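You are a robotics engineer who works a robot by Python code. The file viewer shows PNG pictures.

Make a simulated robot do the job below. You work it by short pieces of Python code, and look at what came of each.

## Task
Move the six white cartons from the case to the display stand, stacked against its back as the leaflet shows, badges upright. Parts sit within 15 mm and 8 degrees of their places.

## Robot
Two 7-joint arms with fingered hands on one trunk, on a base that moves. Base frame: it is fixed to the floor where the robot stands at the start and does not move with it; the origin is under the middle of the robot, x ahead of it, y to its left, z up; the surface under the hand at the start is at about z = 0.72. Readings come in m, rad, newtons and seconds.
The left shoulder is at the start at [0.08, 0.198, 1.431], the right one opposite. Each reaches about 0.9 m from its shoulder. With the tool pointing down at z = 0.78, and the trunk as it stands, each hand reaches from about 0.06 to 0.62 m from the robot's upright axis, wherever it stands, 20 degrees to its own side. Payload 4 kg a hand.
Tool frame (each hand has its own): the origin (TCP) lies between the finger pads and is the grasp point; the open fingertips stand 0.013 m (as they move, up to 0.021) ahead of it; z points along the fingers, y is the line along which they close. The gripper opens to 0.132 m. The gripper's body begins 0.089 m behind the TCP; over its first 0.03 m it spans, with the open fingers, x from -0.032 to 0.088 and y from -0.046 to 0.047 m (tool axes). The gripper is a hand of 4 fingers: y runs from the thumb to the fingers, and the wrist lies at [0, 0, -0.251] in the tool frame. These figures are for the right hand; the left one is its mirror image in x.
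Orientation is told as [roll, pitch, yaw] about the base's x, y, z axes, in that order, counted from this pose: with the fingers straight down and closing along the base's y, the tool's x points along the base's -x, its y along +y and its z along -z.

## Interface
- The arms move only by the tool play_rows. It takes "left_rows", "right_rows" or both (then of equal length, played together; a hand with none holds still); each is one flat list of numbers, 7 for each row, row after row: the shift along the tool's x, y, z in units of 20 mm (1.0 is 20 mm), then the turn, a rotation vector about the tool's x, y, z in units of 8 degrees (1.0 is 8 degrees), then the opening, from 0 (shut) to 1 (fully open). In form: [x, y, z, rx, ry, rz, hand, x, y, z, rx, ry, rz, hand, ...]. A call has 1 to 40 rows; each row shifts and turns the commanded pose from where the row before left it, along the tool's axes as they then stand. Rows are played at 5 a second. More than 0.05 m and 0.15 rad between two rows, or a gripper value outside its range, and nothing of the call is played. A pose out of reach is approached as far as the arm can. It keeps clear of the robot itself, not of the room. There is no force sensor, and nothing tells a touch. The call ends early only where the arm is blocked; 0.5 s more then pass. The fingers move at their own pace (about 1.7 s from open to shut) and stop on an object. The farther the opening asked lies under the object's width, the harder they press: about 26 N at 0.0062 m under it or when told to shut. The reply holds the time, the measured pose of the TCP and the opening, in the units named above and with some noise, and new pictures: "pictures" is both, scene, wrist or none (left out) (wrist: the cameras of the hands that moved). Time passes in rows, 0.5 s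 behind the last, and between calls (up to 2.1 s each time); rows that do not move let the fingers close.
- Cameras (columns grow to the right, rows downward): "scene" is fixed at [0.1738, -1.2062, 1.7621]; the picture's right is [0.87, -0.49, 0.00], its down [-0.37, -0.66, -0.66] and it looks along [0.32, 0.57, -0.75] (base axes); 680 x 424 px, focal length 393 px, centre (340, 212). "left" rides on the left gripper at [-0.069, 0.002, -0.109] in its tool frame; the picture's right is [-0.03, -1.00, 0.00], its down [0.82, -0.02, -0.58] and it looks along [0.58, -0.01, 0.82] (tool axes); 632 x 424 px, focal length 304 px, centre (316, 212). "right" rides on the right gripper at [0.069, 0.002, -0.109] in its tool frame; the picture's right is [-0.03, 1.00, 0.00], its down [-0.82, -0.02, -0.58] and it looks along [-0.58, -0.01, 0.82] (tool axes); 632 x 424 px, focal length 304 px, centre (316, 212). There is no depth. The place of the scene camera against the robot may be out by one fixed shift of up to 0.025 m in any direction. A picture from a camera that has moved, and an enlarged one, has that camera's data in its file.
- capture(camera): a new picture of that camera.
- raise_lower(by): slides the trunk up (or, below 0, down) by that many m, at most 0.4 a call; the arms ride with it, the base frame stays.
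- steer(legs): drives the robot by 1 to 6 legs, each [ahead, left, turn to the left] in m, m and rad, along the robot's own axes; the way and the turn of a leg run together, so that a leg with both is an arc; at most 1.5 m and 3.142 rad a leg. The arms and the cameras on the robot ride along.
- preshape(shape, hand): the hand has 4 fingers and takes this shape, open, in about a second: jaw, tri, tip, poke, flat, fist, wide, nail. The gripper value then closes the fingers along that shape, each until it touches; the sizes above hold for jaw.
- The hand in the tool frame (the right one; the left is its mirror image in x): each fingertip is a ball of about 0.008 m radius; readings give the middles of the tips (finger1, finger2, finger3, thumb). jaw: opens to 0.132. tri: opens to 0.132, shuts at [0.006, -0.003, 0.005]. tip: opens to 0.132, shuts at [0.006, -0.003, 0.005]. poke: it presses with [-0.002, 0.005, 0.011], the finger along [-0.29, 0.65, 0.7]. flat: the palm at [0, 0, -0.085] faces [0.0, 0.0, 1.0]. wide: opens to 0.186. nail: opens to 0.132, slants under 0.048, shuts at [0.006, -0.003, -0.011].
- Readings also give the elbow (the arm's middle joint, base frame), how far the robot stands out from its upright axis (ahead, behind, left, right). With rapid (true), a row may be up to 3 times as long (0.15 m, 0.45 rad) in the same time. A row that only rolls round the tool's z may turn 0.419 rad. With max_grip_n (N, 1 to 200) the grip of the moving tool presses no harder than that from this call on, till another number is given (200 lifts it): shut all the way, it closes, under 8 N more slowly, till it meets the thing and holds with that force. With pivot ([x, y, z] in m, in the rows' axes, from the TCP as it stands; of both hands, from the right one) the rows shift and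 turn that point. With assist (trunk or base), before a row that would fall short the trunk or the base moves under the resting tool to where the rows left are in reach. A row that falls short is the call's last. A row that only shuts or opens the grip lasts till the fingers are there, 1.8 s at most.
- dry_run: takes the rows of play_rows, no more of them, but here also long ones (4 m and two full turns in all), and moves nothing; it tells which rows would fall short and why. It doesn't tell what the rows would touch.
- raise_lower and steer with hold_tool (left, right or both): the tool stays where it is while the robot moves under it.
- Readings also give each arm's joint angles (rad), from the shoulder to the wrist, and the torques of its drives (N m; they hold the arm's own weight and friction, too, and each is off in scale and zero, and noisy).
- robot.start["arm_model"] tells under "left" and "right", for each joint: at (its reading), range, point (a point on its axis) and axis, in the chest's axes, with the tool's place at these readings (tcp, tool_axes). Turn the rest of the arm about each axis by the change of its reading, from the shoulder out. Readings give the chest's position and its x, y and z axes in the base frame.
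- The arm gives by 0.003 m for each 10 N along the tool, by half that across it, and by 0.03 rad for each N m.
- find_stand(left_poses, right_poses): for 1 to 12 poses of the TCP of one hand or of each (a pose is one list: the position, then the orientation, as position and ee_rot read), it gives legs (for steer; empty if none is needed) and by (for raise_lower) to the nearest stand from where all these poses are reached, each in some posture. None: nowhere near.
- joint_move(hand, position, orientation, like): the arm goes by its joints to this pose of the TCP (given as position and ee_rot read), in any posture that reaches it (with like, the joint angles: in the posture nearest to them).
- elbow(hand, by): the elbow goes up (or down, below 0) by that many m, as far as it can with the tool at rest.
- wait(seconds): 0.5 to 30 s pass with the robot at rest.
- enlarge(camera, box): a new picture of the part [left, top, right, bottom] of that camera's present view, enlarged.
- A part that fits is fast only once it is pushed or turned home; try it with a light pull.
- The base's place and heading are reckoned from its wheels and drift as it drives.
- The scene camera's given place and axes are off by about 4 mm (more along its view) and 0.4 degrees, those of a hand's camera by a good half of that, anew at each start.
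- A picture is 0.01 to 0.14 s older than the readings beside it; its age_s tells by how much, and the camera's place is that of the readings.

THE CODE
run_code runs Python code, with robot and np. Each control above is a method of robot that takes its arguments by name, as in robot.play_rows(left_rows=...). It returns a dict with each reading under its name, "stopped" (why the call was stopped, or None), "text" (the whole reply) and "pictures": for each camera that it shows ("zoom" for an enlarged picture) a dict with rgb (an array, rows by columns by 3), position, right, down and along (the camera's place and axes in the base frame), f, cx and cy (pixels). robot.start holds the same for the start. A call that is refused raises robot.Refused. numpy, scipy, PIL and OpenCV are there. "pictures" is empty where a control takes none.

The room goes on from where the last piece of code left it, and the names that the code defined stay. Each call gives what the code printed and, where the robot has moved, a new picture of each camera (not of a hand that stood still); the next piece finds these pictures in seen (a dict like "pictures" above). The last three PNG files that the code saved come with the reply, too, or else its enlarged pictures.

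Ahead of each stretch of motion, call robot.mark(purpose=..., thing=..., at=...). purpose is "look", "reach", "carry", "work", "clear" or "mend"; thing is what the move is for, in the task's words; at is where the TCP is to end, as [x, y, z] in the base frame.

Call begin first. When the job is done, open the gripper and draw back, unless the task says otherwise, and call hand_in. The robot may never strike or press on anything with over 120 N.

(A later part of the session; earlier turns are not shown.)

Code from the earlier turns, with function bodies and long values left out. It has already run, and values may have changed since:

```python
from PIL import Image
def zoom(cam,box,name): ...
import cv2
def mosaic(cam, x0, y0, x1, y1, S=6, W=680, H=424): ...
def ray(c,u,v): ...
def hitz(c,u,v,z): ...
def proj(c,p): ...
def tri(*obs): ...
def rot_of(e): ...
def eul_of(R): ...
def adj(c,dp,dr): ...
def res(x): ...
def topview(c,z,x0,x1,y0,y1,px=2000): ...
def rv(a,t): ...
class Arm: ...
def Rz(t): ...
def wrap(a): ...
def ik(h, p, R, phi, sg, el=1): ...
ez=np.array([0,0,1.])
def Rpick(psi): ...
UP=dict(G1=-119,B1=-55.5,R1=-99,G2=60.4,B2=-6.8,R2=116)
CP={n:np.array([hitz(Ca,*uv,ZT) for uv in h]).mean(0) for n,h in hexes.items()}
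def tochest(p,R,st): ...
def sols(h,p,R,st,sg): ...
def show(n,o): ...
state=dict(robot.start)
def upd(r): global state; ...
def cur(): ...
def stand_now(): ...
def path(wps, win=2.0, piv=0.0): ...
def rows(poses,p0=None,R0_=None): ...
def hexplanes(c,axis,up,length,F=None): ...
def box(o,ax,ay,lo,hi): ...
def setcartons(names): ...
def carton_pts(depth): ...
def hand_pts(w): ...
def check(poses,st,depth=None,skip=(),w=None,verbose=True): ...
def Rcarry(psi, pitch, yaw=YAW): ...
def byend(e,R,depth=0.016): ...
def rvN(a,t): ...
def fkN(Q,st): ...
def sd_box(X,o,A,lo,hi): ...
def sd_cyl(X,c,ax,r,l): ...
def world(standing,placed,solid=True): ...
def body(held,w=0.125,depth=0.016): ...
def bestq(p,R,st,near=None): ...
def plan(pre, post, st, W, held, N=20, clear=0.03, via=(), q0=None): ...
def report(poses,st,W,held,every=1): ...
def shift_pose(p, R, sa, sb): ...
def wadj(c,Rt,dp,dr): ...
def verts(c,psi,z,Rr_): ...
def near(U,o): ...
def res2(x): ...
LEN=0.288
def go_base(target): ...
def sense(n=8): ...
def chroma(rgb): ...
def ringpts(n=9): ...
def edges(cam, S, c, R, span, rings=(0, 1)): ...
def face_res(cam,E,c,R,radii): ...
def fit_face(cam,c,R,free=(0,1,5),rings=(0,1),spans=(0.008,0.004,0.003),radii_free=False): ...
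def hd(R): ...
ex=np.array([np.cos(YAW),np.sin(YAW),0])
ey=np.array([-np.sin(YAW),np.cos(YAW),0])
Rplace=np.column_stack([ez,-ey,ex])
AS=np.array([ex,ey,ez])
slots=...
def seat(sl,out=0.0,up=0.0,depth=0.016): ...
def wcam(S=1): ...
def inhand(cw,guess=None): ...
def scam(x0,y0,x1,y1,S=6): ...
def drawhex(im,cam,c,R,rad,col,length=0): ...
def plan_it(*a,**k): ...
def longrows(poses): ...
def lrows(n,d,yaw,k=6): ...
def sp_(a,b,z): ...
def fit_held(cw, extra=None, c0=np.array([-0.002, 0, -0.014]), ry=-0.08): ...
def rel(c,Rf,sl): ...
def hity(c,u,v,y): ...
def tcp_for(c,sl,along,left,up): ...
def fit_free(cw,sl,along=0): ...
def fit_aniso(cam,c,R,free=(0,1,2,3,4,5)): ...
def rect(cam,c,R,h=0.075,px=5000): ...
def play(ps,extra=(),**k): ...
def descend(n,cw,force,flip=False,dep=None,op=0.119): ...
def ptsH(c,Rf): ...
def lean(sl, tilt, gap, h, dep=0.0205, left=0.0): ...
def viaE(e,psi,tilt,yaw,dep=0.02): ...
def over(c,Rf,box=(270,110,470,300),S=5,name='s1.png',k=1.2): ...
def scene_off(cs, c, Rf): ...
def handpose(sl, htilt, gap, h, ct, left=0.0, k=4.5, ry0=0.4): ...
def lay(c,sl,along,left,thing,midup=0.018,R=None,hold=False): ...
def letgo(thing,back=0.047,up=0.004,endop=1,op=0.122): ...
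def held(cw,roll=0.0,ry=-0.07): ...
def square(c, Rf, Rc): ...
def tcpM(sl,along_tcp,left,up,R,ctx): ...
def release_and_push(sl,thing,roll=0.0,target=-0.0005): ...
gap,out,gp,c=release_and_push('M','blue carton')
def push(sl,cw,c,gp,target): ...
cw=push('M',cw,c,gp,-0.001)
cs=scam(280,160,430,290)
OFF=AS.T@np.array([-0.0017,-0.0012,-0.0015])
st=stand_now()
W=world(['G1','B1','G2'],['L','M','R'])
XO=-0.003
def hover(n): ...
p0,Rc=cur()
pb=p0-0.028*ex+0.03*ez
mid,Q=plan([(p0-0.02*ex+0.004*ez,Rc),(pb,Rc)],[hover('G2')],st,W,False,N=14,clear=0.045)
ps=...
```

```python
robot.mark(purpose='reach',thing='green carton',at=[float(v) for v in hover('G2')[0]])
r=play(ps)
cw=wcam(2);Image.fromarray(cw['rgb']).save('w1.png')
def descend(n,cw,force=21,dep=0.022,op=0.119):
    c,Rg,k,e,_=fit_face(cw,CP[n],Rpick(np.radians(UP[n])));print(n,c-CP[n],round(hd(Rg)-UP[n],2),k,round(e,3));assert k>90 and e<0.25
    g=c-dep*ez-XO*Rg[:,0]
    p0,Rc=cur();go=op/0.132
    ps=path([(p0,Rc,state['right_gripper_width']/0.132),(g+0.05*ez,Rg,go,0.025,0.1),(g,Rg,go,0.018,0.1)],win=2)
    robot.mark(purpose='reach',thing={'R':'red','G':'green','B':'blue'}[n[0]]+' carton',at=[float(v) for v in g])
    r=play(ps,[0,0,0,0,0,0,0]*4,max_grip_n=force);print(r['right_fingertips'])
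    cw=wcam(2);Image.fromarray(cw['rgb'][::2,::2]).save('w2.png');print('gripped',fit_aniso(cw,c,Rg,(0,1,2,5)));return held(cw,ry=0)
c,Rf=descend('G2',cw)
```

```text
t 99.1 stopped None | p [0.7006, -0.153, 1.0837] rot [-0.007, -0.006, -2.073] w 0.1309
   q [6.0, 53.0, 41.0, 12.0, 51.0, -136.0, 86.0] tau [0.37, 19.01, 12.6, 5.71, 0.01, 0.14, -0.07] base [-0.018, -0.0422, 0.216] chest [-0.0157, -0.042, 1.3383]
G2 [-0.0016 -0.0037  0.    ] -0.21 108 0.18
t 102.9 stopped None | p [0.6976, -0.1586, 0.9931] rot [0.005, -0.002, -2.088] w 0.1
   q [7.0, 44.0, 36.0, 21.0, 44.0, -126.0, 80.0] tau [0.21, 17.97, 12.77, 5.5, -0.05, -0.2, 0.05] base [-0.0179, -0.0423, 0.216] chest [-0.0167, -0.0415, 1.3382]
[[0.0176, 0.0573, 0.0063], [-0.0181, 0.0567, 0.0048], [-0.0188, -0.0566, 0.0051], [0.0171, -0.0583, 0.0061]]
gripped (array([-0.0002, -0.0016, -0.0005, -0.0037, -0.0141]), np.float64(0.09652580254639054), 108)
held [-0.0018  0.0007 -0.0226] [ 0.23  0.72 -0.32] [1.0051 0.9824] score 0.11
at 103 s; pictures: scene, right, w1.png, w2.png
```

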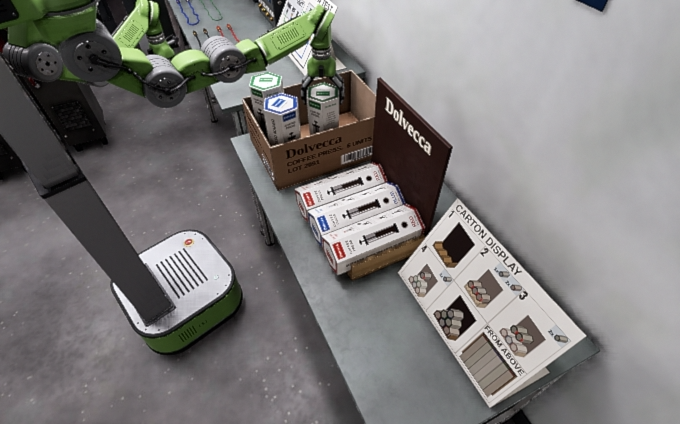

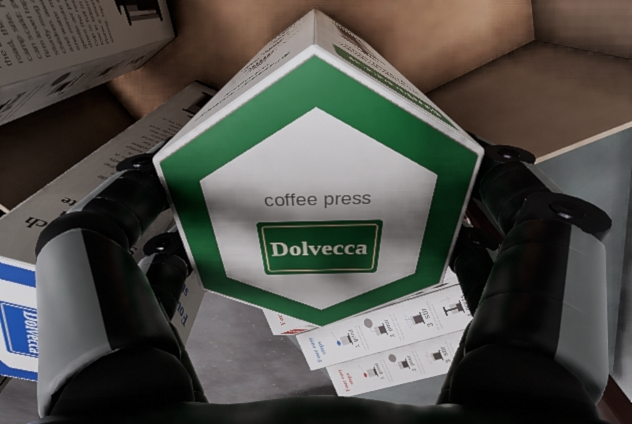

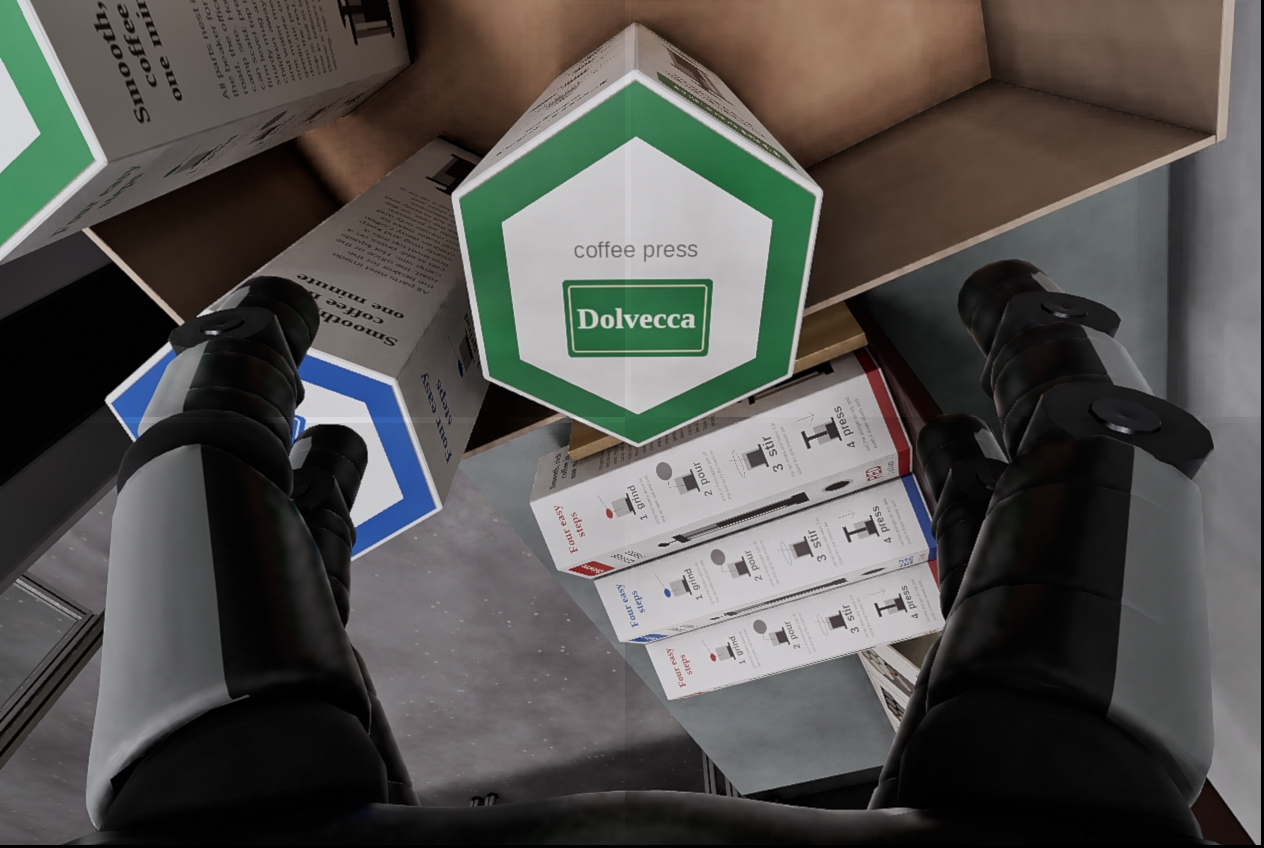

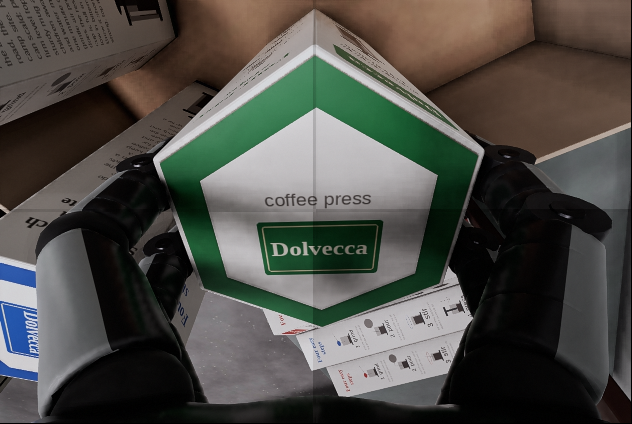

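```python
p0,Rc=cur();rise=0.05;st=(*stand_now()[:3],stand_now()[3]+rise);pu=p0+rise*ez
W=world(['G1','B1'],['L','M','R'])
pre=[(p0+0.18*ez,Rc),(p0+0.21*ez,Rc)];V=(seat('GR',0.02,0.075,0.022)+OFF,Rplace)
v=viaE((0.68,-0.36,0.97),35,20,0);print(len(sols('right',*v,st,-1)))
mid,Q=plan(pre,[V],st,W,True,N=16,clear=0.036,via=[v])
wps=[(pu,Rc,0)]+[(p,R,0,0.038,0.12) for p,R in pre+mid[:-2]]+[(p,R,0,0.025,0.07) for p,R in mid[-2:]+[V]]
ps=path(wps,win=2.5);report(ps,st,world(['G1','B1'],['L','M','R'],solid=False),True)
```

```text
3
cost 29.524
0 [ 0.698 -0.159  1.05 ] end [ 0.699 -0.16   0.778] tilt 0 clr 0.025 caseR n=9 [7, 46, 32, 24, 45, -127, 81]
1 [ 0.698 -0.159  1.072] end [ 0.699 -0.16   0.8  ] tilt 0 clr 0.025 caseR n=8 [7, 47, 30, 28, 50, -134, 85]
2 [ 0.698 -0.159  1.108] end [ 0.699 -0.16   0.836] tilt 0 clr 0.025 caseR n=9 [7, 49, 36, 23, 52, -138, 88]
3 [ 0.698 -0.159  1.145] end [ 0.699 -0.16   0.873] tilt 0 clr 0.025 caseR n=8 [7, 52, 35, 24, 58, -146, 94]
4 [ 0.698 -0.161  1.182] end [ 0.699 -0.161  0.91 ] tilt 0 clr 0.024 caseR n=6 [7, 56, 38, 20, 62, -150, 97]
5 [ 0.697 -0.172  1.214] end [ 0.703 -0.167  0.942] tilt 2 clr 0.025 caseR n=4 [8, 58, 43, 16, 65, -152, 98]
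6 [ 0.692 -0.197  1.235] end [ 0.71  -0.18   0.964] tilt 5 clr 0.036 caseR n=3 [12, 55, 51, 12, 67, -152, 94]
7 [ 0.683 -0.23   1.241] end [ 0.715 -0.197  0.973] tilt 10 clr 0.041 caseR n=4 [17, 48, 58, 16, 75, -156, 93]
8 [ 0.671 -0.264  1.239] end [ 0.717 -0.215  0.975] tilt 14 clr 0.040 caseR n=4 [22, 41, 65, 18, 79, -155, 88]
9 [ 0.655 -0.297  1.231] end [ 0.716 -0.234  0.974] tilt 19 clr 0.036 caseR n=5 [28, 33, 73, 18, 80, -150, 78]
10 [ 0.637 -0.328  1.221] end [ 0.713 -0.253  0.971] tilt 23 clr 0.033 caseR n=7 [33, 25, 79, 20, 82, -147, 70]
11 [ 0.617 -0.357  1.208] end [ 0.709 -0.271  0.967] tilt 28 clr 0.034 caseR n=7 [39, 17, 82, 25, 85, -145, 64]
12 [ 0.596 -0.384  1.194] end [ 0.705 -0.29   0.963] tilt 32 clr 0.034 back n=8 [45, 11, 78, 37, 92, -147, 63]
13 [ 0.574 -0.409  1.178] end [ 0.701 -0.309  0.96 ] tilt 37 clr 0.035 back n=9 [51, 5, 75, 45, 96, -145, 59]
14 [ 0.552 -0.433  1.16 ] end [ 0.698 -0.329  0.956] tilt 41 clr 0.035 back n=11 [57, 2, 69, 55, 100, -143, 57]
15 [ 0.53  -0.455  1.142] end [ 0.696 -0.35   0.954] tilt 46 clr 0.034 back n=13 [63, -2, 64, 62, 102, -139, 52]
16 [ 0.51  -0.475  1.122] end [ 0.696 -0.371  0.952] tilt 51 clr 0.035 back n=13 [68, -6, 62, 64, 102, -132, 45]
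17 [ 0.493 -0.491  1.103] end [ 0.697 -0.393  0.952] tilt 56 clr 0.036 back n=13 [73, -11, 64, 61, 101, -125, 37]
18 [ 0.479 -0.504  1.085] end [ 0.699 -0.414  0.952] tilt 61 clr 0.037 back n=14 [77, -13, 60, 63, 102, -120, 33]
19 [ 0.468 -0.515  1.066] end [ 0.702 -0.435  0.953] tilt 65 clr 0.037 back n=14 [80, -16, 60, 60, 103, -114, 28]
20 [ 0.459 -0.525  1.048] end [ 0.705 -0.457  0.954] tilt 70 clr 0.038 back n=14 [83, -19, 61, 56, 104, -108, 22]
21 [ 0.453 -0.532  1.033] end [ 0.707 -0.475  0.955] tilt 73 clr 0.039 back n=14 [85, -21, 63, 51, 106, -103, 17]
22 [ 0.45  -0.537  1.021] end [ 0.71  -0.49   0.956] tilt 76 clr 0.039 back n=15 [86, -23, 67, 42, 107, -99, 12]
23 [ 0.449 -0.541  1.011] end [ 0.713 -0.503  0.957] tilt 79 clr 0.038 back n=14 [86, -22, 63, 44, 109, -97, 11]
24 [ 0.449 -0.545  1.001] end [ 0.716 -0.516  0.958] tilt 81 clr 0.037 back n=14 [86, -21, 58, 45, 111, -94, 10]
25 [ 0.451 -0.548  0.992] end [ 0.721 -0.529  0.959] tilt 83 clr 0.035 back n=13 [86, -21, 59, 40, 113, -91, 6]
26 [ 0.456 -0.552  0.983] end [ 0.726 -0.543  0.96 ] tilt 85 clr 0.032 back n=12 [85, -19, 54, 41, 115, -88, 5]
27 [ 0.462 -0.555  0.974] end [ 0.734 -0.556  0.96 ] tilt 87 clr 0.027 back n=13 [84, -19, 55, 36, 118, -85, 2]
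28 [ 0.47  -0.559  0.966] end [ 0.742 -0.568  0.96 ] tilt 89 clr 0.021 back n=11 [83, -16, 51, 35, 120, -82, 0]
29 [ 0.475 -0.561  0.961] end [ 0.747 -0.576  0.96 ] tilt 90 clr 0.017 back n=11 [82, -15, 51, 33, 122, -81, -1]
30 [ 0.477 -0.562  0.96 ] end [ 0.748 -0.579  0.96 ] tilt 90 clr 0.016 back n=11 [82, -15, 49, 34, 122, -80, -1]
at 103 s; pictures: none, as the robot has not moved
```

```python
M_=mid+[V];n_=len(M_)
M_=[(p+ez*0.016*min(1,max(0,(i-2)/8)),R) for i,(p,R) in enumerate(M_)]
wps=[(pu,Rc,0)]+[(p,R,0,0.038,0.12) for p,R in pre+M_[:-3]]+[(p,R,0,0.025,0.07) for p,R in M_[-3:]]
ps=path(wps,win=2.5)
robot.mark(purpose='carry',thing='green carton',at=[float(v) for v in seat('GR',0,0,0.022)])
r=upd(robot.raise_lower(by=rise))
r=play(ps)
cw=wcam(2);Image.fromarray(cw['rgb']).save('w1.png');c,Rf=held(cw);rel(c,Rf,'GR')
for sl in 'LMR':
    try: fit_free(cw,sl)
    except Exception as e: print(sl,'not seen')
cs=over(c,Rf,(280,140,430,290),6,k=1.3)
```

```text
t 104.2 stopped None | p [0.6968, -0.1586, 1.0404] rot [0.001, -0.003, -2.087] w 0.0997
   q [7.0, 44.0, 35.0, 22.0, 44.0, -126.0, 80.0] tau [-0.09, 21.78, 15.36, 6.66, 0.04, -0.03, 0.02] base [-0.0179, -0.0423, 0.216] chest [-0.0153, -0.0418, 1.3875]
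t 111.0 stopped None | p [0.4744, -0.5614, 0.9748] rot [-1.566, 1.566, 1.508] w 0.0991
   q [82.0, -17.0, 49.0, 40.0, 120.0, -79.0, 3.0] tau [0.21, 10.48, 13.48, 7.02, 2.44, 0.12, 0.01] base [-0.0179, -0.0423, 0.216] chest [-0.0171, -0.0433, 1.3875]
held [ 0.0005  0.0008 -0.0219] [ 0.45 -4.91 -0.44] [1.005 0.983] score 0.09
front (along,left,up) [-23.4  -1.2  88.5] far [-24.5  -0.3  63.8] roll 0.16
L not seen
M 43 0.069 front (along,left,up) [-1.2 -0.1 -3.2] far [-1.2 -0.1 -3.2] roll 0.11
R 43 0.049 front (along,left,up) [-1.6 -0.  -2.7] far [-1.6 -0.  -2.7] roll -0.13
at 111 s; pictures: scene, right, left, w1.png, s1.png
```

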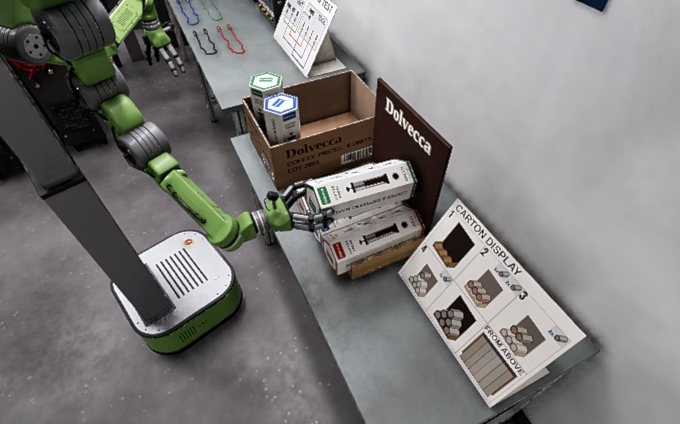

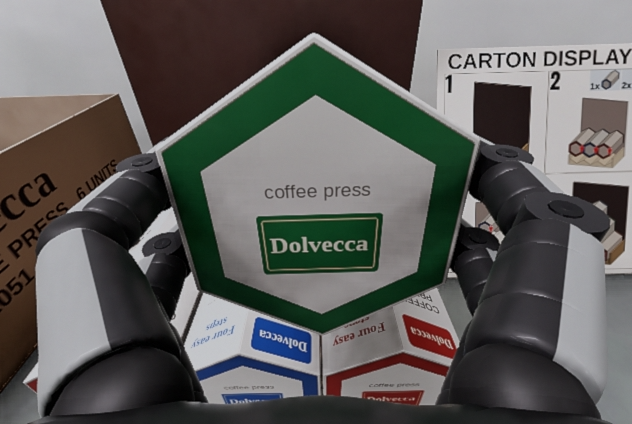

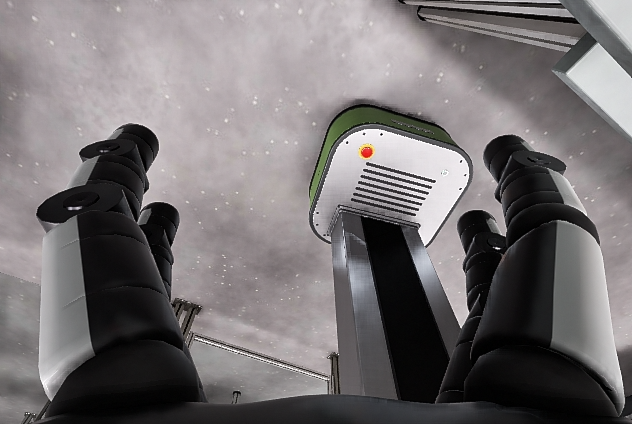

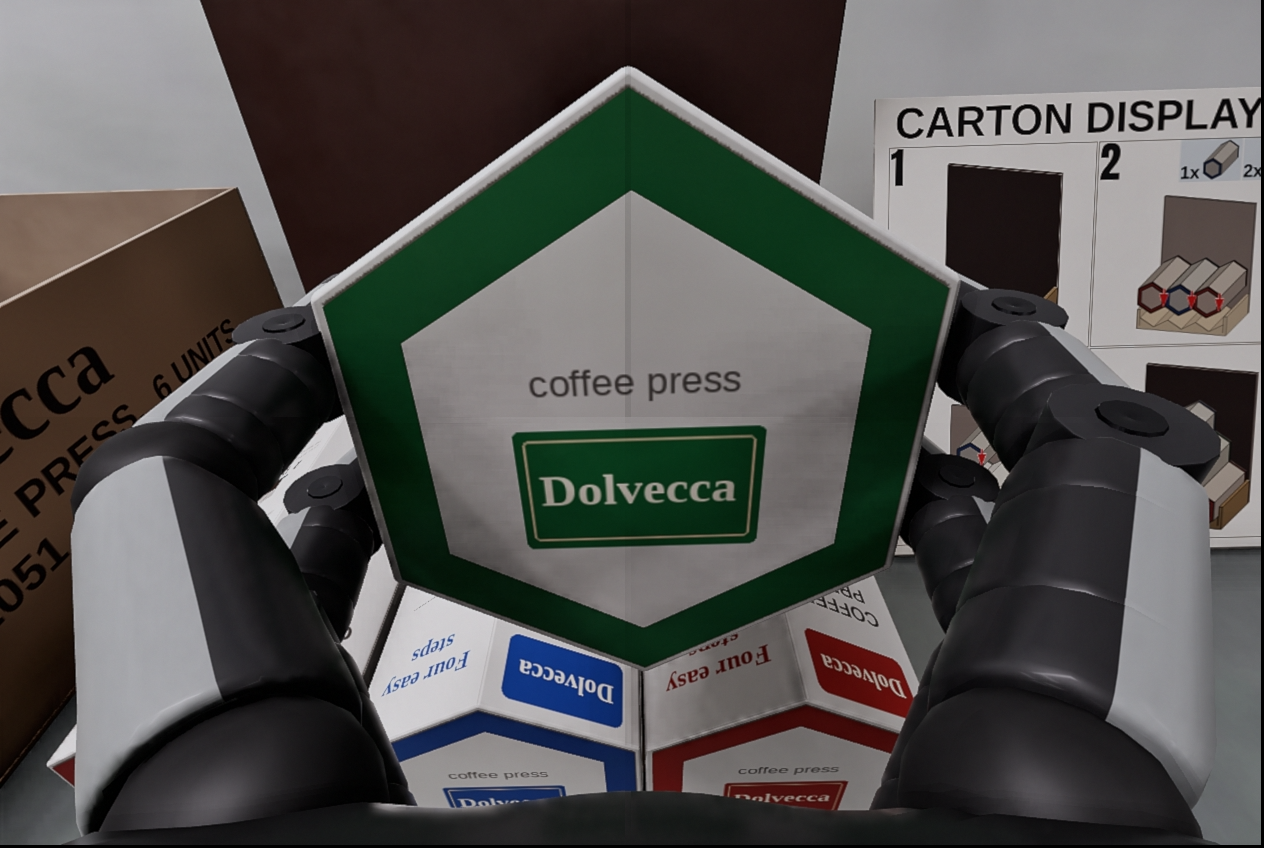

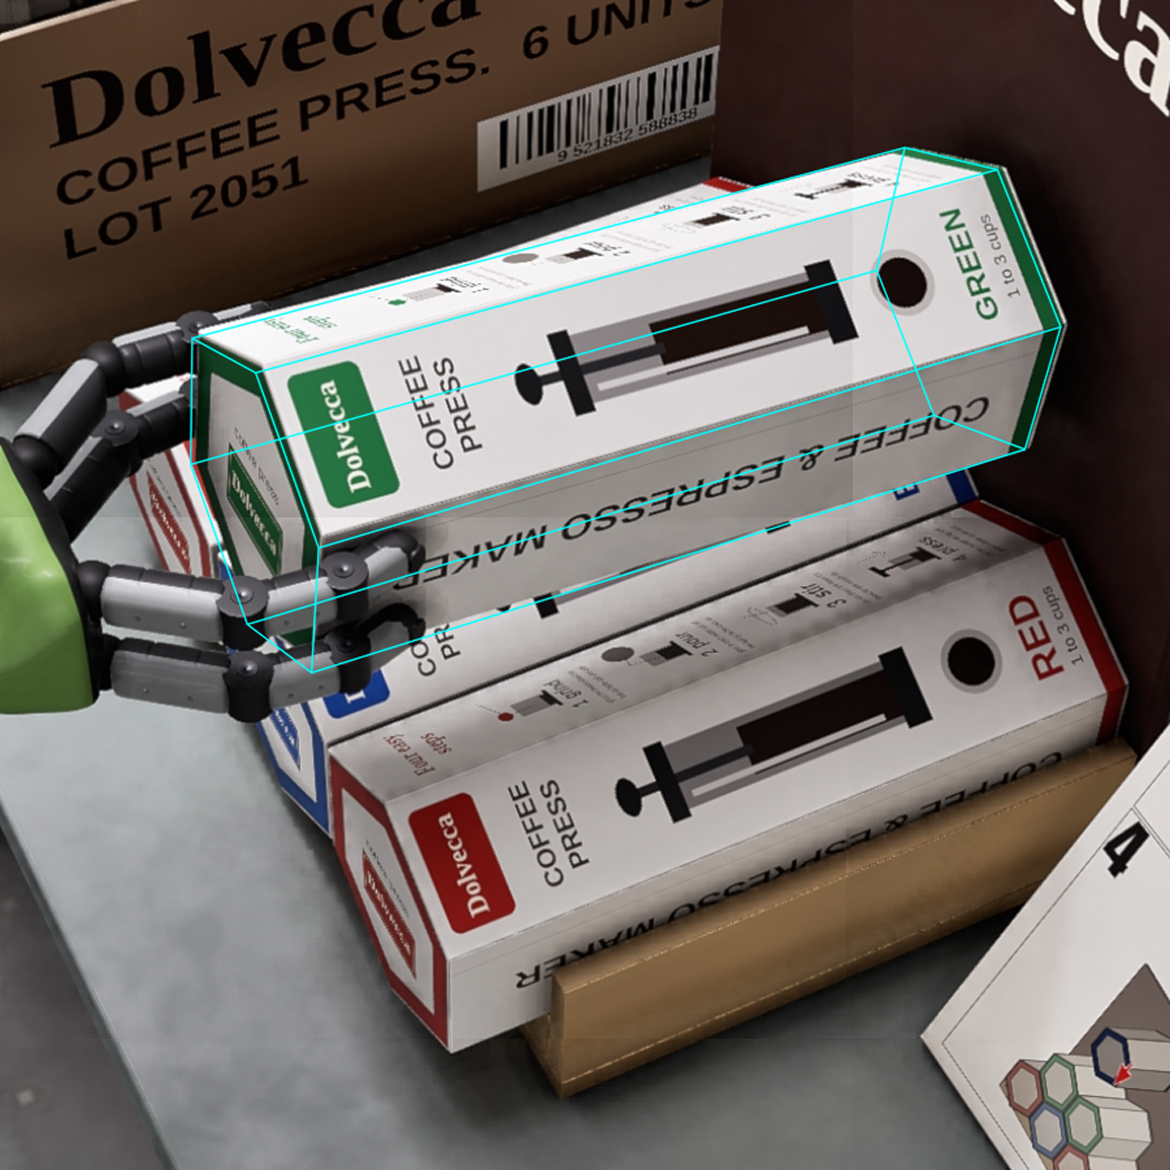

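```python
def lay(c,Rf,sl,along,left,up,midup=0.026):
    p0,Rc=cur();ct=Rc.T@(c-p0);R,a=square(c,Rf,Rc)
    R=rv(ey,-np.arcsin(-R[2,2]))@R
    def T(a,l,u): return slots[sl]-ex*LEN+AS.T@np.array([a,l,u])-R@ct
    ps=path([(p0,Rc,0),(T(along-0.009,left,midup),R,0,0.018,0.05),(T(along,left,up),R,0,0.008,0.05)],win=2)
    print('hand pitch',np.degrees(np.arcsin(R[2,2])));play(ps)
lay(c,Rf,'GR',-0.0025,-0.0003,-0.002)
cw=wcam(2);c,Rf=held(cw,ry=-0.01);rel(c,Rf,'GR')
assert abs((c-slots['GR'])[2]+0.002)<0.004 and abs(Rf[2,2])<0.025
letgo('green carton',back=0.045,up=0.006,op=0.120)
cw=wcam(2);Image.fromarray(cw['rgb']).save('w1.png');c,Rf=fit_free(cw,'GR');print(fit_aniso(cw,c,Rf,(0,1,2,5)))
for sl in 'MR':
    try: fit_free(cw,sl)
    except Exception as e: print(sl,'not seen')
cs=scam(280,140,430,290);Image.fromarray(cv2.resize(cs['rgb'],None,fx=1.3,fy=1.3,interpolation=cv2.INTER_CUBIC)).save('s1.png')
```

```text
hand pitch -8.63557978146298e-08
t 113.4 stopped None | p [0.4951, -0.5634, 0.8873] rot [-3.004, 1.549, 0.07] w 0.0991
   q [79.0, 6.0, 23.0, 24.0, 132.0, -82.0, -17.0] tau [-0.16, 10.24, 8.96, 4.22, 0.57, -0.05, -0.01] base [-0.018, -0.0423, 0.216] chest [-0.019, -0.0427, 1.3881]
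held [-0.0012  0.0008 -0.022 ] [ 0.4  -0.97 -0.15] [1.0051 0.982 ] score 0.10
front (along,left,up) [-1.5 -2.  -0.2] far [-1.5 -1.6  1.2] roll -0.02
t 115.9 stopped None | p [0.452, -0.5615, 0.8925] rot [-1.824, 1.56, 1.248] w 0.1311
   q [85.0, -2.0, 30.0, 29.0, 127.0, -86.0, -9.0] tau [-0.16, 8.3, 9.25, 4.54, 0.86, -0.14, -0.01] base [-0.0179, -0.0423, 0.216] chest [-0.0185, -0.0429, 1.388]
GR 108 0.07 front (along,left,up) [-1.2 -1.1  0.5] far [-1.2 -1.1  0.5] roll 0.08
(array([-0.    , -0.    ,  0.0001, -0.    ,  0.0008]), np.float64(0.06807524795840111), 108)
M 100 0.113 front (along,left,up) [-0.9 -1.1 -0.7] far [-0.9 -1.1 -0.7] roll 0.18
R 100 0.129 front (along,left,up) [-1.1 -1.3 -0.6] far [-1.1 -1.3 -0.6] roll -0.05
at 116 s; pictures: scene, right, w1.png, s1.png
```

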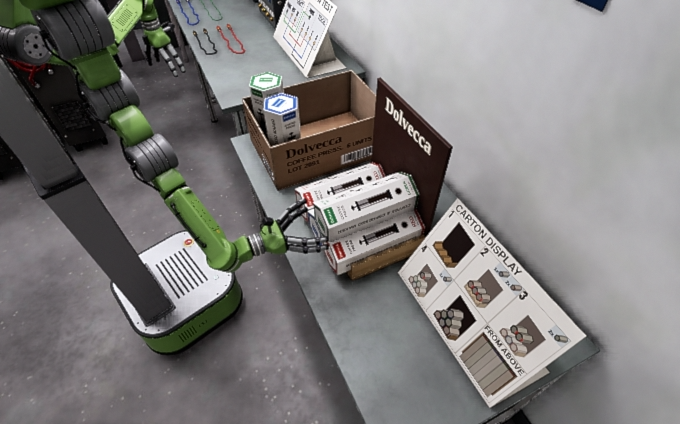

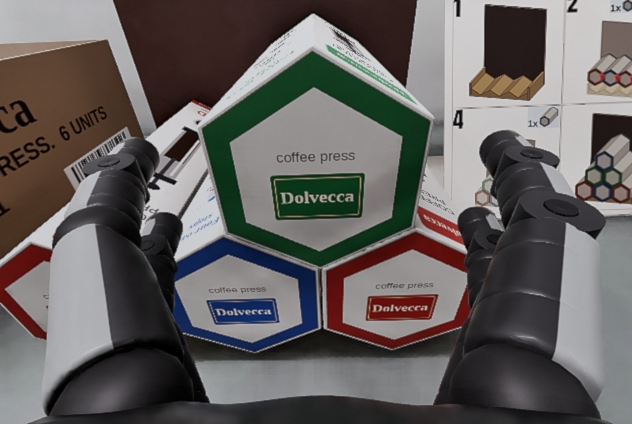

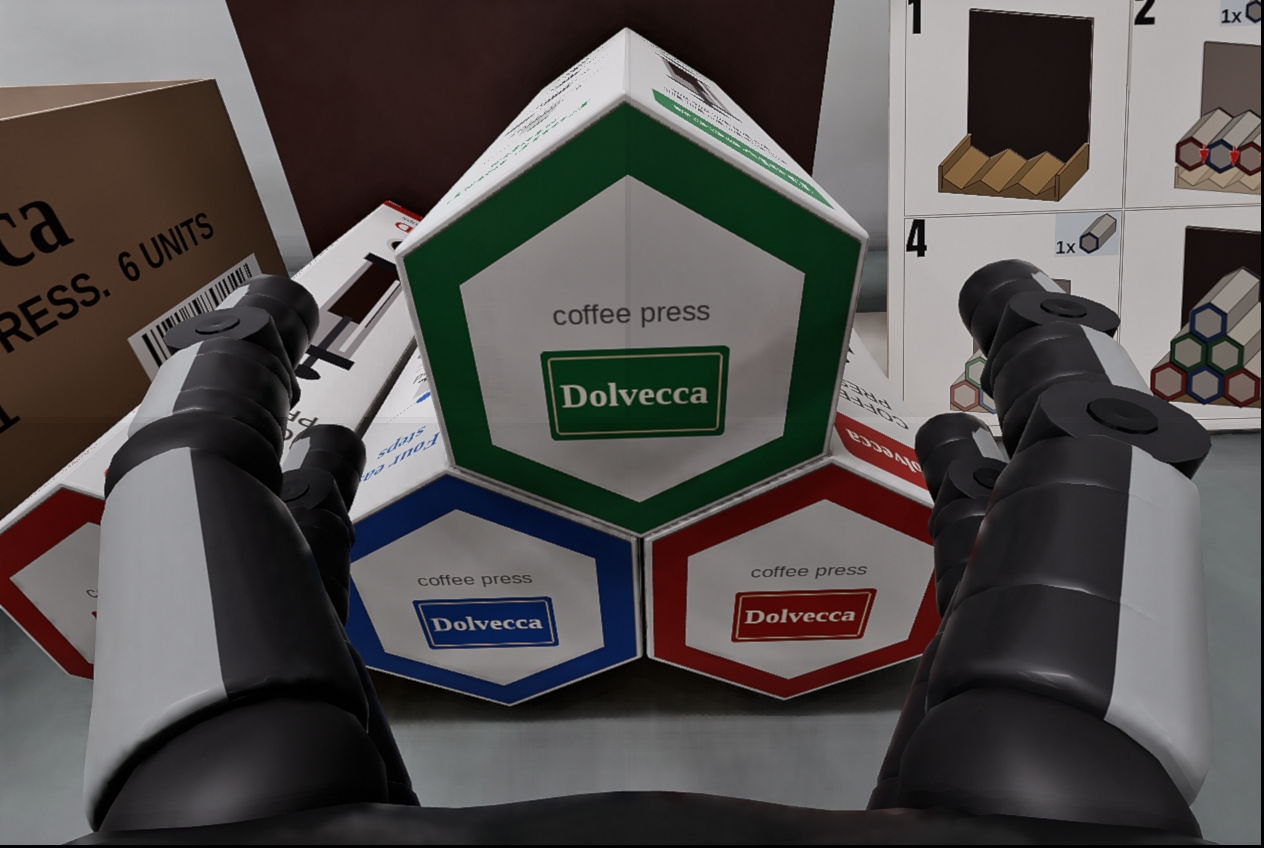

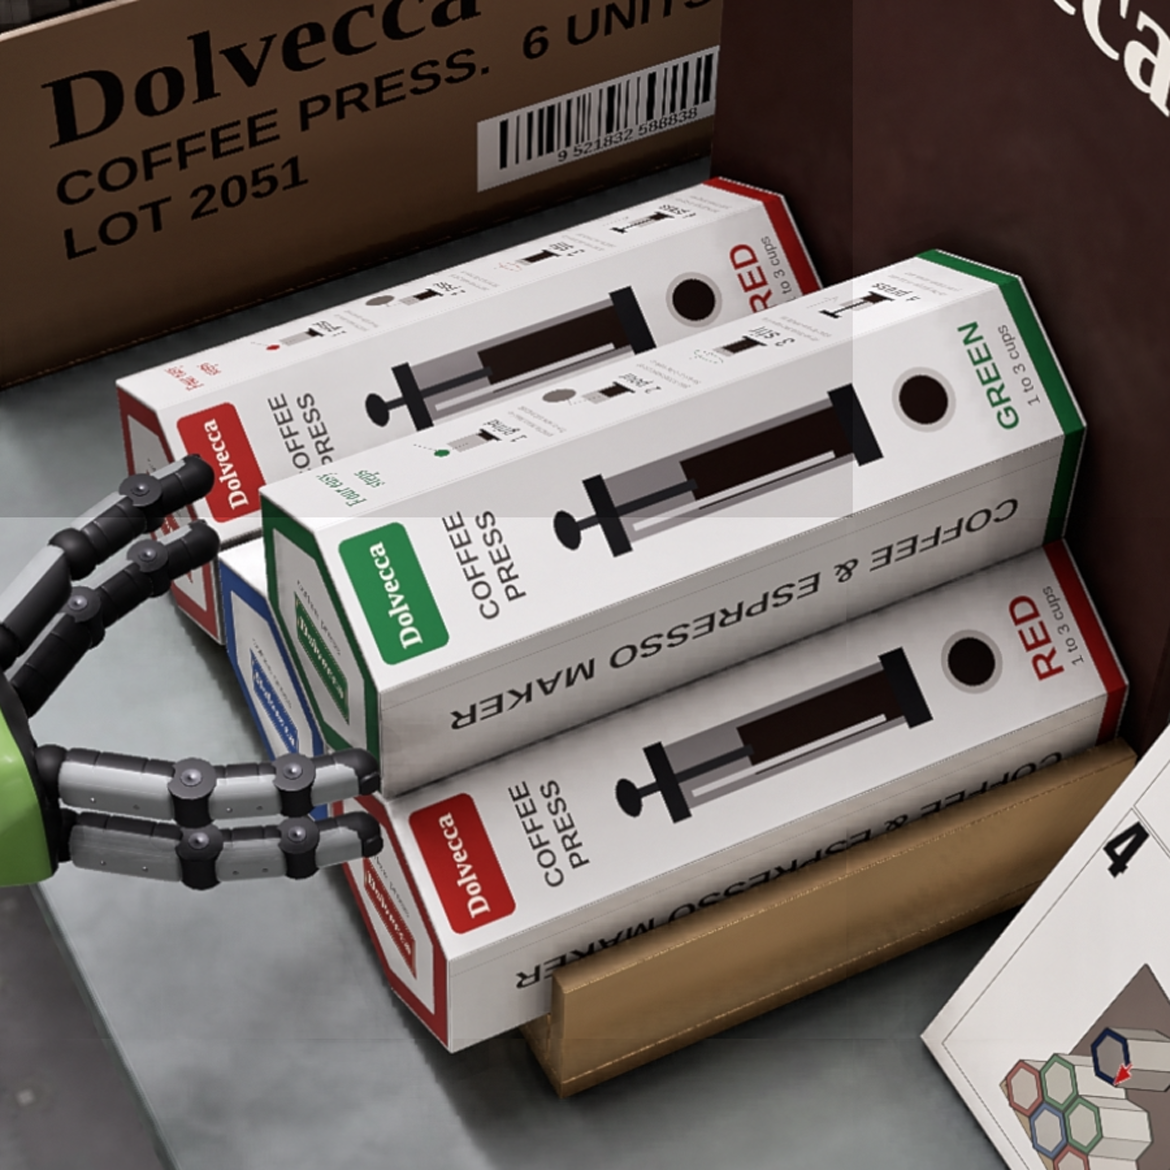

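```python
st=stand_now();W=world(['G1','B1'],['L','M','R','GR'])
p0,Rc=cur();pb=p0-0.012*ex+0.03*ez
mid,Q=plan([(p0,Rc),(pb,Rc)],[hover('G1')],st,W,False,N=18,clear=0.045)
ps=path([(p0,Rc,1),(pb,Rc,1,0.035,0.1)]+[(p,R,1,0.042,0.145) for p,R in mid+[hover('G1')]],win=2);report(ps,st,W,False,2);print(len(ps))
print(robot.dry_run(right_rows=rows(ps))['text'])
```

```text
cost 6.723
0 [ 0.449 -0.561  0.9  ] end  tilt 90 clr 0.011 sGR n=8 [86, -5, 34, 29, 127, -86, -8]
2 [ 0.426 -0.55   0.945] end  tilt 87 clr 0.037 sGR n=12 [89, -19, 50, 37, 120, -89, -3]
4 [ 0.42  -0.524  0.972] end  tilt 81 clr 0.048 sGR n=14 [90, -30, 61, 44, 112, -93, -6]
6 [ 0.427 -0.496  0.988] end  tilt 75 clr 0.059 sGR n=13 [87, -35, 64, 54, 105, -96, -9]
8 [ 0.438 -0.466  1.001] end  tilt 68 clr 0.083 sGR n=13 [82, -36, 63, 65, 99, -100, -11]
10 [ 0.45  -0.436  1.012] end  tilt 62 clr 0.098 sGR n=13 [76, -35, 60, 75, 94, -105, -13]
12 [ 0.462 -0.405  1.023] end  tilt 55 clr 0.106 sGR n=13 [70, -35, 61, 80, 89, -110, -16]
14 [ 0.475 -0.374  1.032] end  tilt 49 clr 0.114 sL n=13 [62, -33, 61, 85, 86, -115, -19]
16 [ 0.487 -0.342  1.042] end  tilt 44 clr 0.100 B1 n=14 [54, -29, 58, 89, 84, -122, -21]
18 [ 0.498 -0.309  1.051] end  tilt 38 clr 0.069 B1 n=13 [46, -27, 60, 89, 82, -129, -25]
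20 [ 0.51  -0.275  1.059] end  tilt 32 clr 0.057 B1 n=13 [37, -23, 60, 89, 81, -136, -27]
22 [ 0.52  -0.239  1.067] end  tilt 27 clr 0.055 B1 n=11 [28, -24, 69, 81, 76, -139, -35]
24 [ 0.53  -0.2    1.075] end  tilt 22 clr 0.053 B1 n=9 [19, -22, 74, 74, 73, -143, -41]
26 [ 0.539 -0.156  1.081] end  tilt 16 clr 0.041 B1 n=7 [10, -18, 80, 62, 68, -144, -49]
28 [ 0.548 -0.103  1.084] end  tilt 10 clr 0.049 B1 n=6 [1, -9, 80, 52, 66, -148, -54]
30 [ 0.553 -0.038  1.084] end  tilt 4 clr 0.052 G1 n=7 [-9, 3, 83, 28, 58, -143, -66]
32 [ 0.555 -0.     1.084] end  tilt 0 clr 0.054 G1 n=7 [-13, 13, 75, 24, 59, -146, -66]
33
every row is in reach
right fingertips at the last pose, as now bent (base frame): [[0.481, 0.023, 1.076], [0.498, 0.055, 1.076], [0.627, -0.017, 1.077], [0.61, -0.049, 1.077]]
at 116 s; pictures: scene
```

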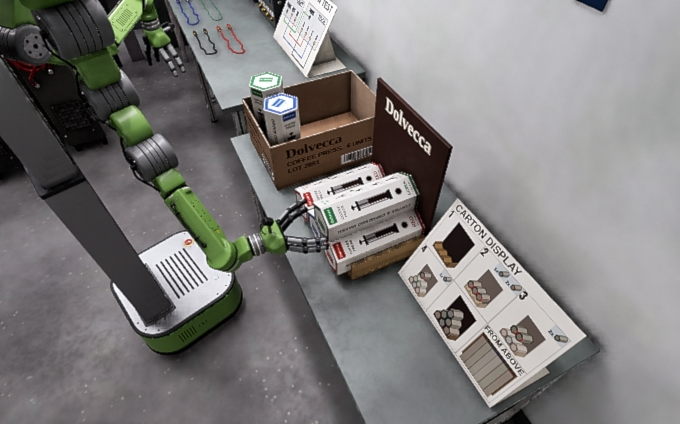

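```python
robot.mark(purpose='reach',thing='green carton',at=[float(v) for v in hover('G1')[0]])
r=play(ps)
cw=wcam(2);Image.fromarray(cw['rgb']).save('w1.png')
c,Rf=descend('G1',cw)
```

```text
t 123.5 stopped None | p [0.556, 0.0035, 1.0816] rot [-0.001, 0.004, 1.061] w 0.1312
   q [-14.0, 14.0, 66.0, 36.0, 66.0, -155.0, -59.0] tau [0.38, 14.61, 12.75, 5.46, -0.1, 0.08, 0.0] base [-0.0179, -0.0423, 0.216] chest [-0.0162, -0.0399, 1.3945]
G1 [0.0004 0.002  0.    ] -0.31 108 0.059
t 126.6 stopped None | p [0.5539, 0.0001, 0.9932] rot [-0.001, 0.002, 1.061] w 0.1002
   q [-14.0, 12.0, 52.0, 45.0, 52.0, -137.0, -73.0] tau [-0.89, 13.36, 11.33, 4.64, 0.09, 0.24, -0.05] base [-0.0179, -0.0423, 0.216] chest [-0.017, -0.0412, 1.396]
[[0.0177, 0.0565, 0.0045], [-0.0181, 0.0571, 0.0052], [-0.0176, -0.058, 0.0048], [0.018, -0.0573, 0.0069]]
gripped (array([ 0.0007,  0.002 , -0.0006, -0.0068, -0.0144]), np.float64(0.08050792518386404), 108)
held [-0.0034 -0.0001 -0.023 ] [-0.01  0.38 -0.03] [1.005  0.9834] score 0.09
at 127 s; pictures: scene, right, w1.png, w2.png
```

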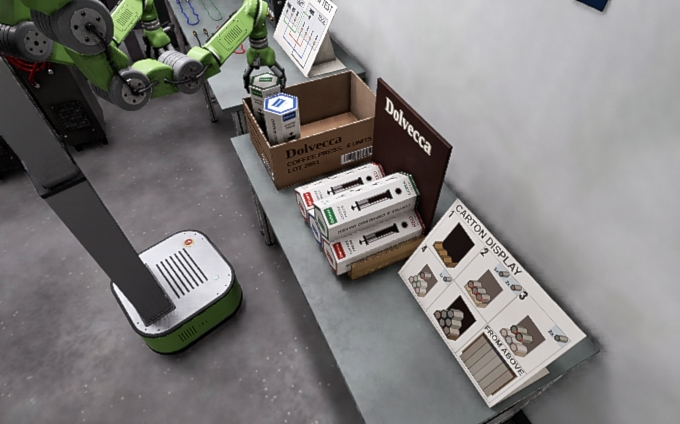

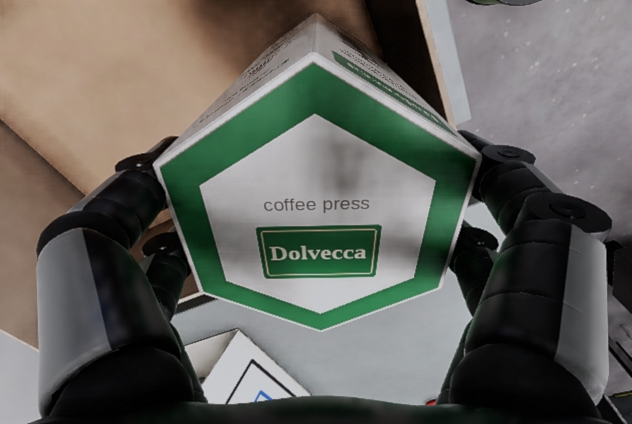

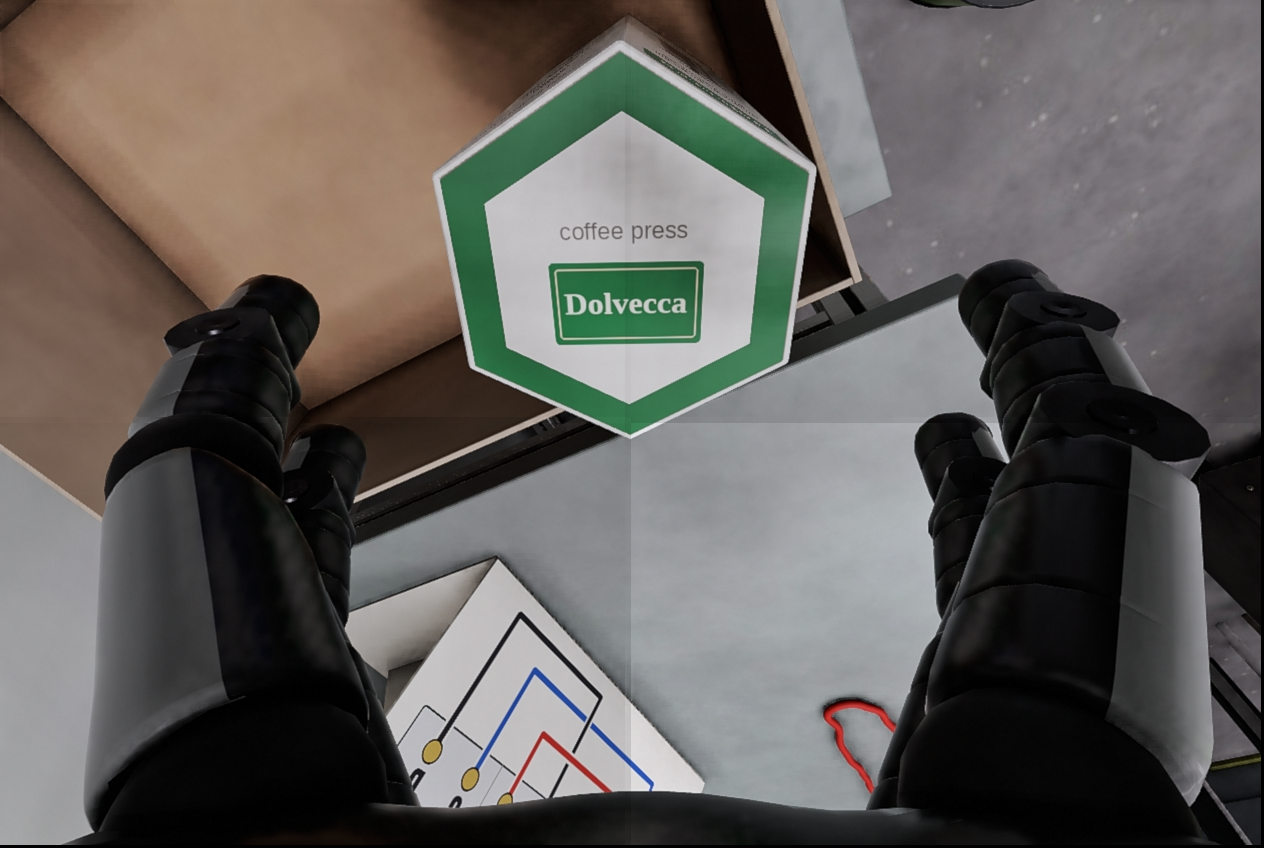

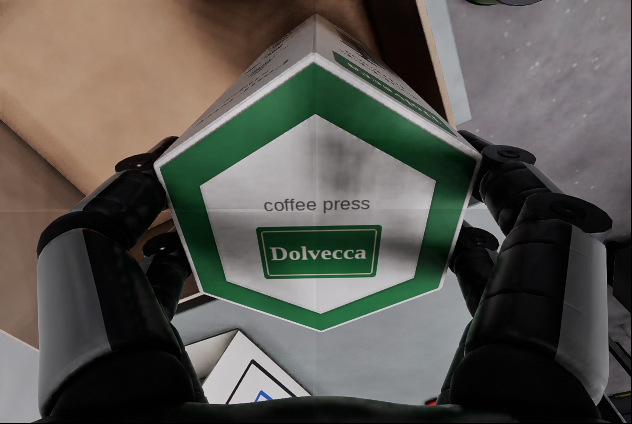

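```python
def viaQ(e,tilt,yaw,q7,st):
    best=None
    for psi in range(0,360,10):
        v=viaE(e,psi,tilt,yaw)
        try: q=bestq(*v,st)
        except ValueError: continue
        d=abs(np.degrees(q[6])-q7)
        if best is None or d<best[0]: best=(d,v,q)
    print('via',np.degrees(best[2]).round());return best[1]
p0,Rc=cur();st=stand_now();W=world(['B1'],['L','M','R','GR'],solid=False)
pre=[(p0+0.03*ez,Rc),(p0+0.065*ez,Rc)];V=(seat('GL',0.048,0.1,0.023)+OFF,Rplace)
vs=[viaQ((0.70,0.02,0.93),16,10,-60,st),viaQ((0.77,-0.07,1.0),35,15,-45,st),viaQ((0.72,-0.22,1.0),55,30,-30,st)]
mid,Q=plan(pre,[V],st,W,True,N=19,clear=0.04,via=vs)
wps=[(p0,Rc,0),(*pre[0],0,0.02,0.1)]+[(p,R,0,0.038,0.145) for p,R in pre[1:]+mid[:-2]]+[(p,R,0,0.025,0.11) for p,R in mid[-2:]+[V]]
ps=path(wps,win=2.2);report(ps,st,W,True);print([round(float(-R[2,0]),2) for p,R,g in ps])
```

```text
via [ -13.   23.   70.   31.   49. -139.  -64.]
via [   2.    0.   70.   71.   54. -136.  -46.]
via [  53.  -17.   53.   96.   96. -125.  -32.]
cost 13.353
0 [0.554 0.    0.998] end [ 0.554 -0.001  0.726] tilt 0 clr 0.005 table n=13 [-13, 11, 57, 39, 50, -135, -75]
1 [0.554 0.    1.012] end [ 0.554 -0.001  0.74 ] tilt 0 clr 0.008 caseF n=12 [-13, 11, 57, 40, 53, -138, -72]
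2 [0.555 0.    1.038] end [ 0.556 -0.001  0.766] tilt 0 clr 0.009 caseF n=11 [-13, 10, 67, 31, 52, -138, -72]
3 [ 0.561 -0.     1.065] end [ 0.569 -0.003  0.793] tilt 2 clr 0.020 caseF n=9 [-14, 11, 71, 28, 52, -140, -68]
4 [ 0.574 -0.002  1.086] end [ 0.595 -0.008  0.815] tilt 5 clr 0.028 caseL n=9 [-14, 13, 72, 26, 50, -139, -62]
5 [ 0.587 -0.005  1.104] end [ 0.622 -0.016  0.835] tilt 8 clr 0.030 caseL n=9 [-14, 15, 73, 27, 47, -139, -56]
6 [ 0.599 -0.012  1.12 ] end [ 0.648 -0.024  0.852] tilt 11 clr 0.035 caseL n=10 [-13, 16, 69, 33, 48, -141, -48]
7 [ 0.61  -0.022  1.134] end [ 0.673 -0.033  0.869] tilt 14 clr 0.037 B1 n=10 [-12, 15, 71, 35, 45, -139, -43]
8 [ 0.617 -0.036  1.146] end [ 0.694 -0.042  0.885] tilt 16 clr 0.038 B1 n=11 [-11, 12, 74, 36, 44, -137, -39]
9 [ 0.622 -0.054  1.157] end [ 0.712 -0.053  0.9  ] tilt 19 clr 0.038 B1 n=11 [-8, 9, 73, 44, 45, -137, -34]
10 [ 0.624 -0.075  1.165] end [ 0.728 -0.064  0.914] tilt 23 clr 0.038 B1 n=11 [-5, 6, 71, 52, 48, -138, -29]
11 [ 0.623 -0.098  1.172] end [ 0.74  -0.077  0.927] tilt 26 clr 0.038 B1 n=10 [-1, 3, 69, 62, 51, -138, -24]
12 [ 0.619 -0.123  1.176] end [ 0.749 -0.09   0.94 ] tilt 30 clr 0.038 B1 n=11 [3, -2, 70, 67, 53, -135, -21]
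13 [ 0.612 -0.148  1.179] end [ 0.755 -0.105  0.952] tilt 33 clr 0.038 B1 n=12 [8, -3, 64, 79, 59, -137, -16]
14 [ 0.603 -0.174  1.179] end [ 0.758 -0.12   0.963] tilt 37 clr 0.038 B1 n=13 [13, -5, 60, 87, 63, -135, -13]
15 [ 0.592 -0.199  1.178] end [ 0.759 -0.136  0.972] tilt 41 clr 0.039 B1 n=14 [19, -10, 59, 92, 65, -131, -11]
16 [ 0.58  -0.222  1.175] end [ 0.757 -0.151  0.981] tilt 45 clr 0.039 B1 n=14 [25, -12, 56, 98, 69, -127, -9]
17 [ 0.567 -0.244  1.171] end [ 0.755 -0.167  0.989] tilt 48 clr 0.038 B1 n=14 [31, -17, 56, 101, 71, -122, -9]
18 [ 0.554 -0.263  1.165] end [ 0.751 -0.182  0.995] tilt 51 clr 0.038 B1 n=14 [36, -24, 59, 101, 73, -115, -10]
19 [ 0.54  -0.28   1.158] end [ 0.746 -0.196  1.001] tilt 55 clr 0.039 B1 n=15 [42, -30, 61, 101, 75, -110, -11]
20 [ 0.527 -0.296  1.15 ] end [ 0.74  -0.211  1.005] tilt 58 clr 0.039 caseR n=15 [47, -35, 62, 101, 78, -106, -11]
21 [ 0.514 -0.31   1.141] end [ 0.735 -0.225  1.007] tilt 61 clr 0.039 caseR n=15 [52, -38, 61, 101, 81, -103, -11]
22 [ 0.501 -0.323  1.13 ] end [ 0.73  -0.241  1.009] tilt 63 clr 0.039 caseR n=15 [56, -41, 60, 101, 84, -100, -10]
23 [ 0.49  -0.335  1.119] end [ 0.726 -0.257  1.009] tilt 66 clr 0.039 caseR n=13 [60, -43, 58, 101, 88, -98, -9]
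24 [ 0.48  -0.347  1.107] end [ 0.722 -0.274  1.007] tilt 69 clr 0.041 back n=13 [64, -44, 55, 100, 91, -95, -8]
25 [ 0.472 -0.358  1.094] end [ 0.72  -0.292  1.006] tilt 71 clr 0.035 back n=12 [68, -44, 53, 99, 93, -93, -7]
26 [ 0.465 -0.37   1.081] end [ 0.719 -0.311  1.004] tilt 74 clr 0.038 back n=12 [70, -44, 51, 97, 96, -91, -5]
27 [ 0.461 -0.381  1.067] end [ 0.72  -0.331  1.002] tilt 76 clr 0.041 back n=11 [73, -47, 55, 90, 99, -88, -6]
28 [ 0.458 -0.392  1.055] end [ 0.721 -0.35   1.   ] tilt 78 clr 0.041 back n=12 [74, -47, 55, 87, 101, -86, -5]
29 [ 0.456 -0.401  1.044] end [ 0.722 -0.368  0.998] tilt 80 clr 0.040 back n=12 [75, -48, 56, 82, 104, -84, -5]
30 [ 0.455 -0.41   1.034] end [ 0.723 -0.385  0.996] tilt 82 clr 0.040 back n=13 [76, -52, 64, 71, 107, -81, -7]
31 [ 0.455 -0.419  1.023] end [ 0.725 -0.402  0.994] tilt 84 clr 0.040 back n=13 [77, -49, 60, 70, 109, -80, -5]
32 [ 0.455 -0.428  1.013] end [ 0.726 -0.419  0.992] tilt 86 clr 0.040 back n=13 [77, -49, 63, 64, 112, -78, -5]
33 [ 0.455 -0.436  1.003] end [ 0.727 -0.436  0.99 ] tilt 87 clr 0.041 back n=13 [77, -48, 65, 57, 116, -77, -5]
34 [ 0.456 -0.444  0.993] end [ 0.728 -0.453  0.987] tilt 89 clr 0.037 sGR n=14 [77, -45, 62, 56, 119, -75, -3]
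35 [ 0.456 -0.45   0.987] end [ 0.728 -0.465  0.985] tilt 90 clr 0.027 sGR n=14 [77, -44, 61, 53, 121, -74, -3]
36 [ 0.457 -0.452  0.985] end [ 0.728 -0.469  0.985] tilt 90 clr 0.023 sGR n=15 [77, -45, 65, 48, 123, -74, -4]
[-0.0, -0.0, -0.0, 0.01, 0.03, 0.07, 0.12, 0.19, 0.26, 0.32, 0.38, 0.43, 0.46, 0.47, 0.46, 0.44, 0.39, 0.33, 0.25, 0.16, 0.06, -0.05, -0.16, -0.27, -0.39, -0.49, -0.6, -0.69, -0.77, -0.83, -0.88, -0.92, -0.96, -0.98, -1.0, -1.0, -1.0]
at 127 s; pictures: none, as the robot has not moved
```

```python
robot.mark(purpose='carry',thing='green carton',at=[float(v) for v in seat('GL',0.045,0,0.023)])
r=play(ps)
cw=wcam(2);Image.fromarray(cw['rgb']).save('w1.png');c,Rf=held(cw);rel(c,Rf,'GL')
for sl in ['L','M','GR']:
    try: fit_free(cw,sl)
    except Exception as e: print(sl,'not seen')
cs=over(c,Rf,(270,120,430,280),6,k=1.3)
```

```text
t 131.6 stopped stopped in row 22 (right hand): the arm was blocked; the commanded pose is now the measured one | p [0.5423, -0.2751, 1.1555] rot [0.908, -0.185, -1.043] w 0.0997
   q [40.0, -42.0, 80.0, 89.0, 71.0, -105.0, -18.0] tau [-1.44, 1.49, 13.22, 7.47, 1.43, 2.23, 0.04] base [-0.0179, -0.0423, 0.216] chest [-0.017, -0.0427, 1.3925]
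Traceback (most recent call last):
  File "code62", line 3, in <module>
    r=play(ps)
  File "code33", line 6, in play
    if r['stopped']: raise RuntimeError(r['stopped'])
                     ^^^^^^^^^^^^^^^^^^^^^^^^^^^^^^^^
RuntimeError: stopped in row 22 (right hand): the arm was blocked; the commanded pose is now the measured one
at 132 s; pictures: scene, right
```

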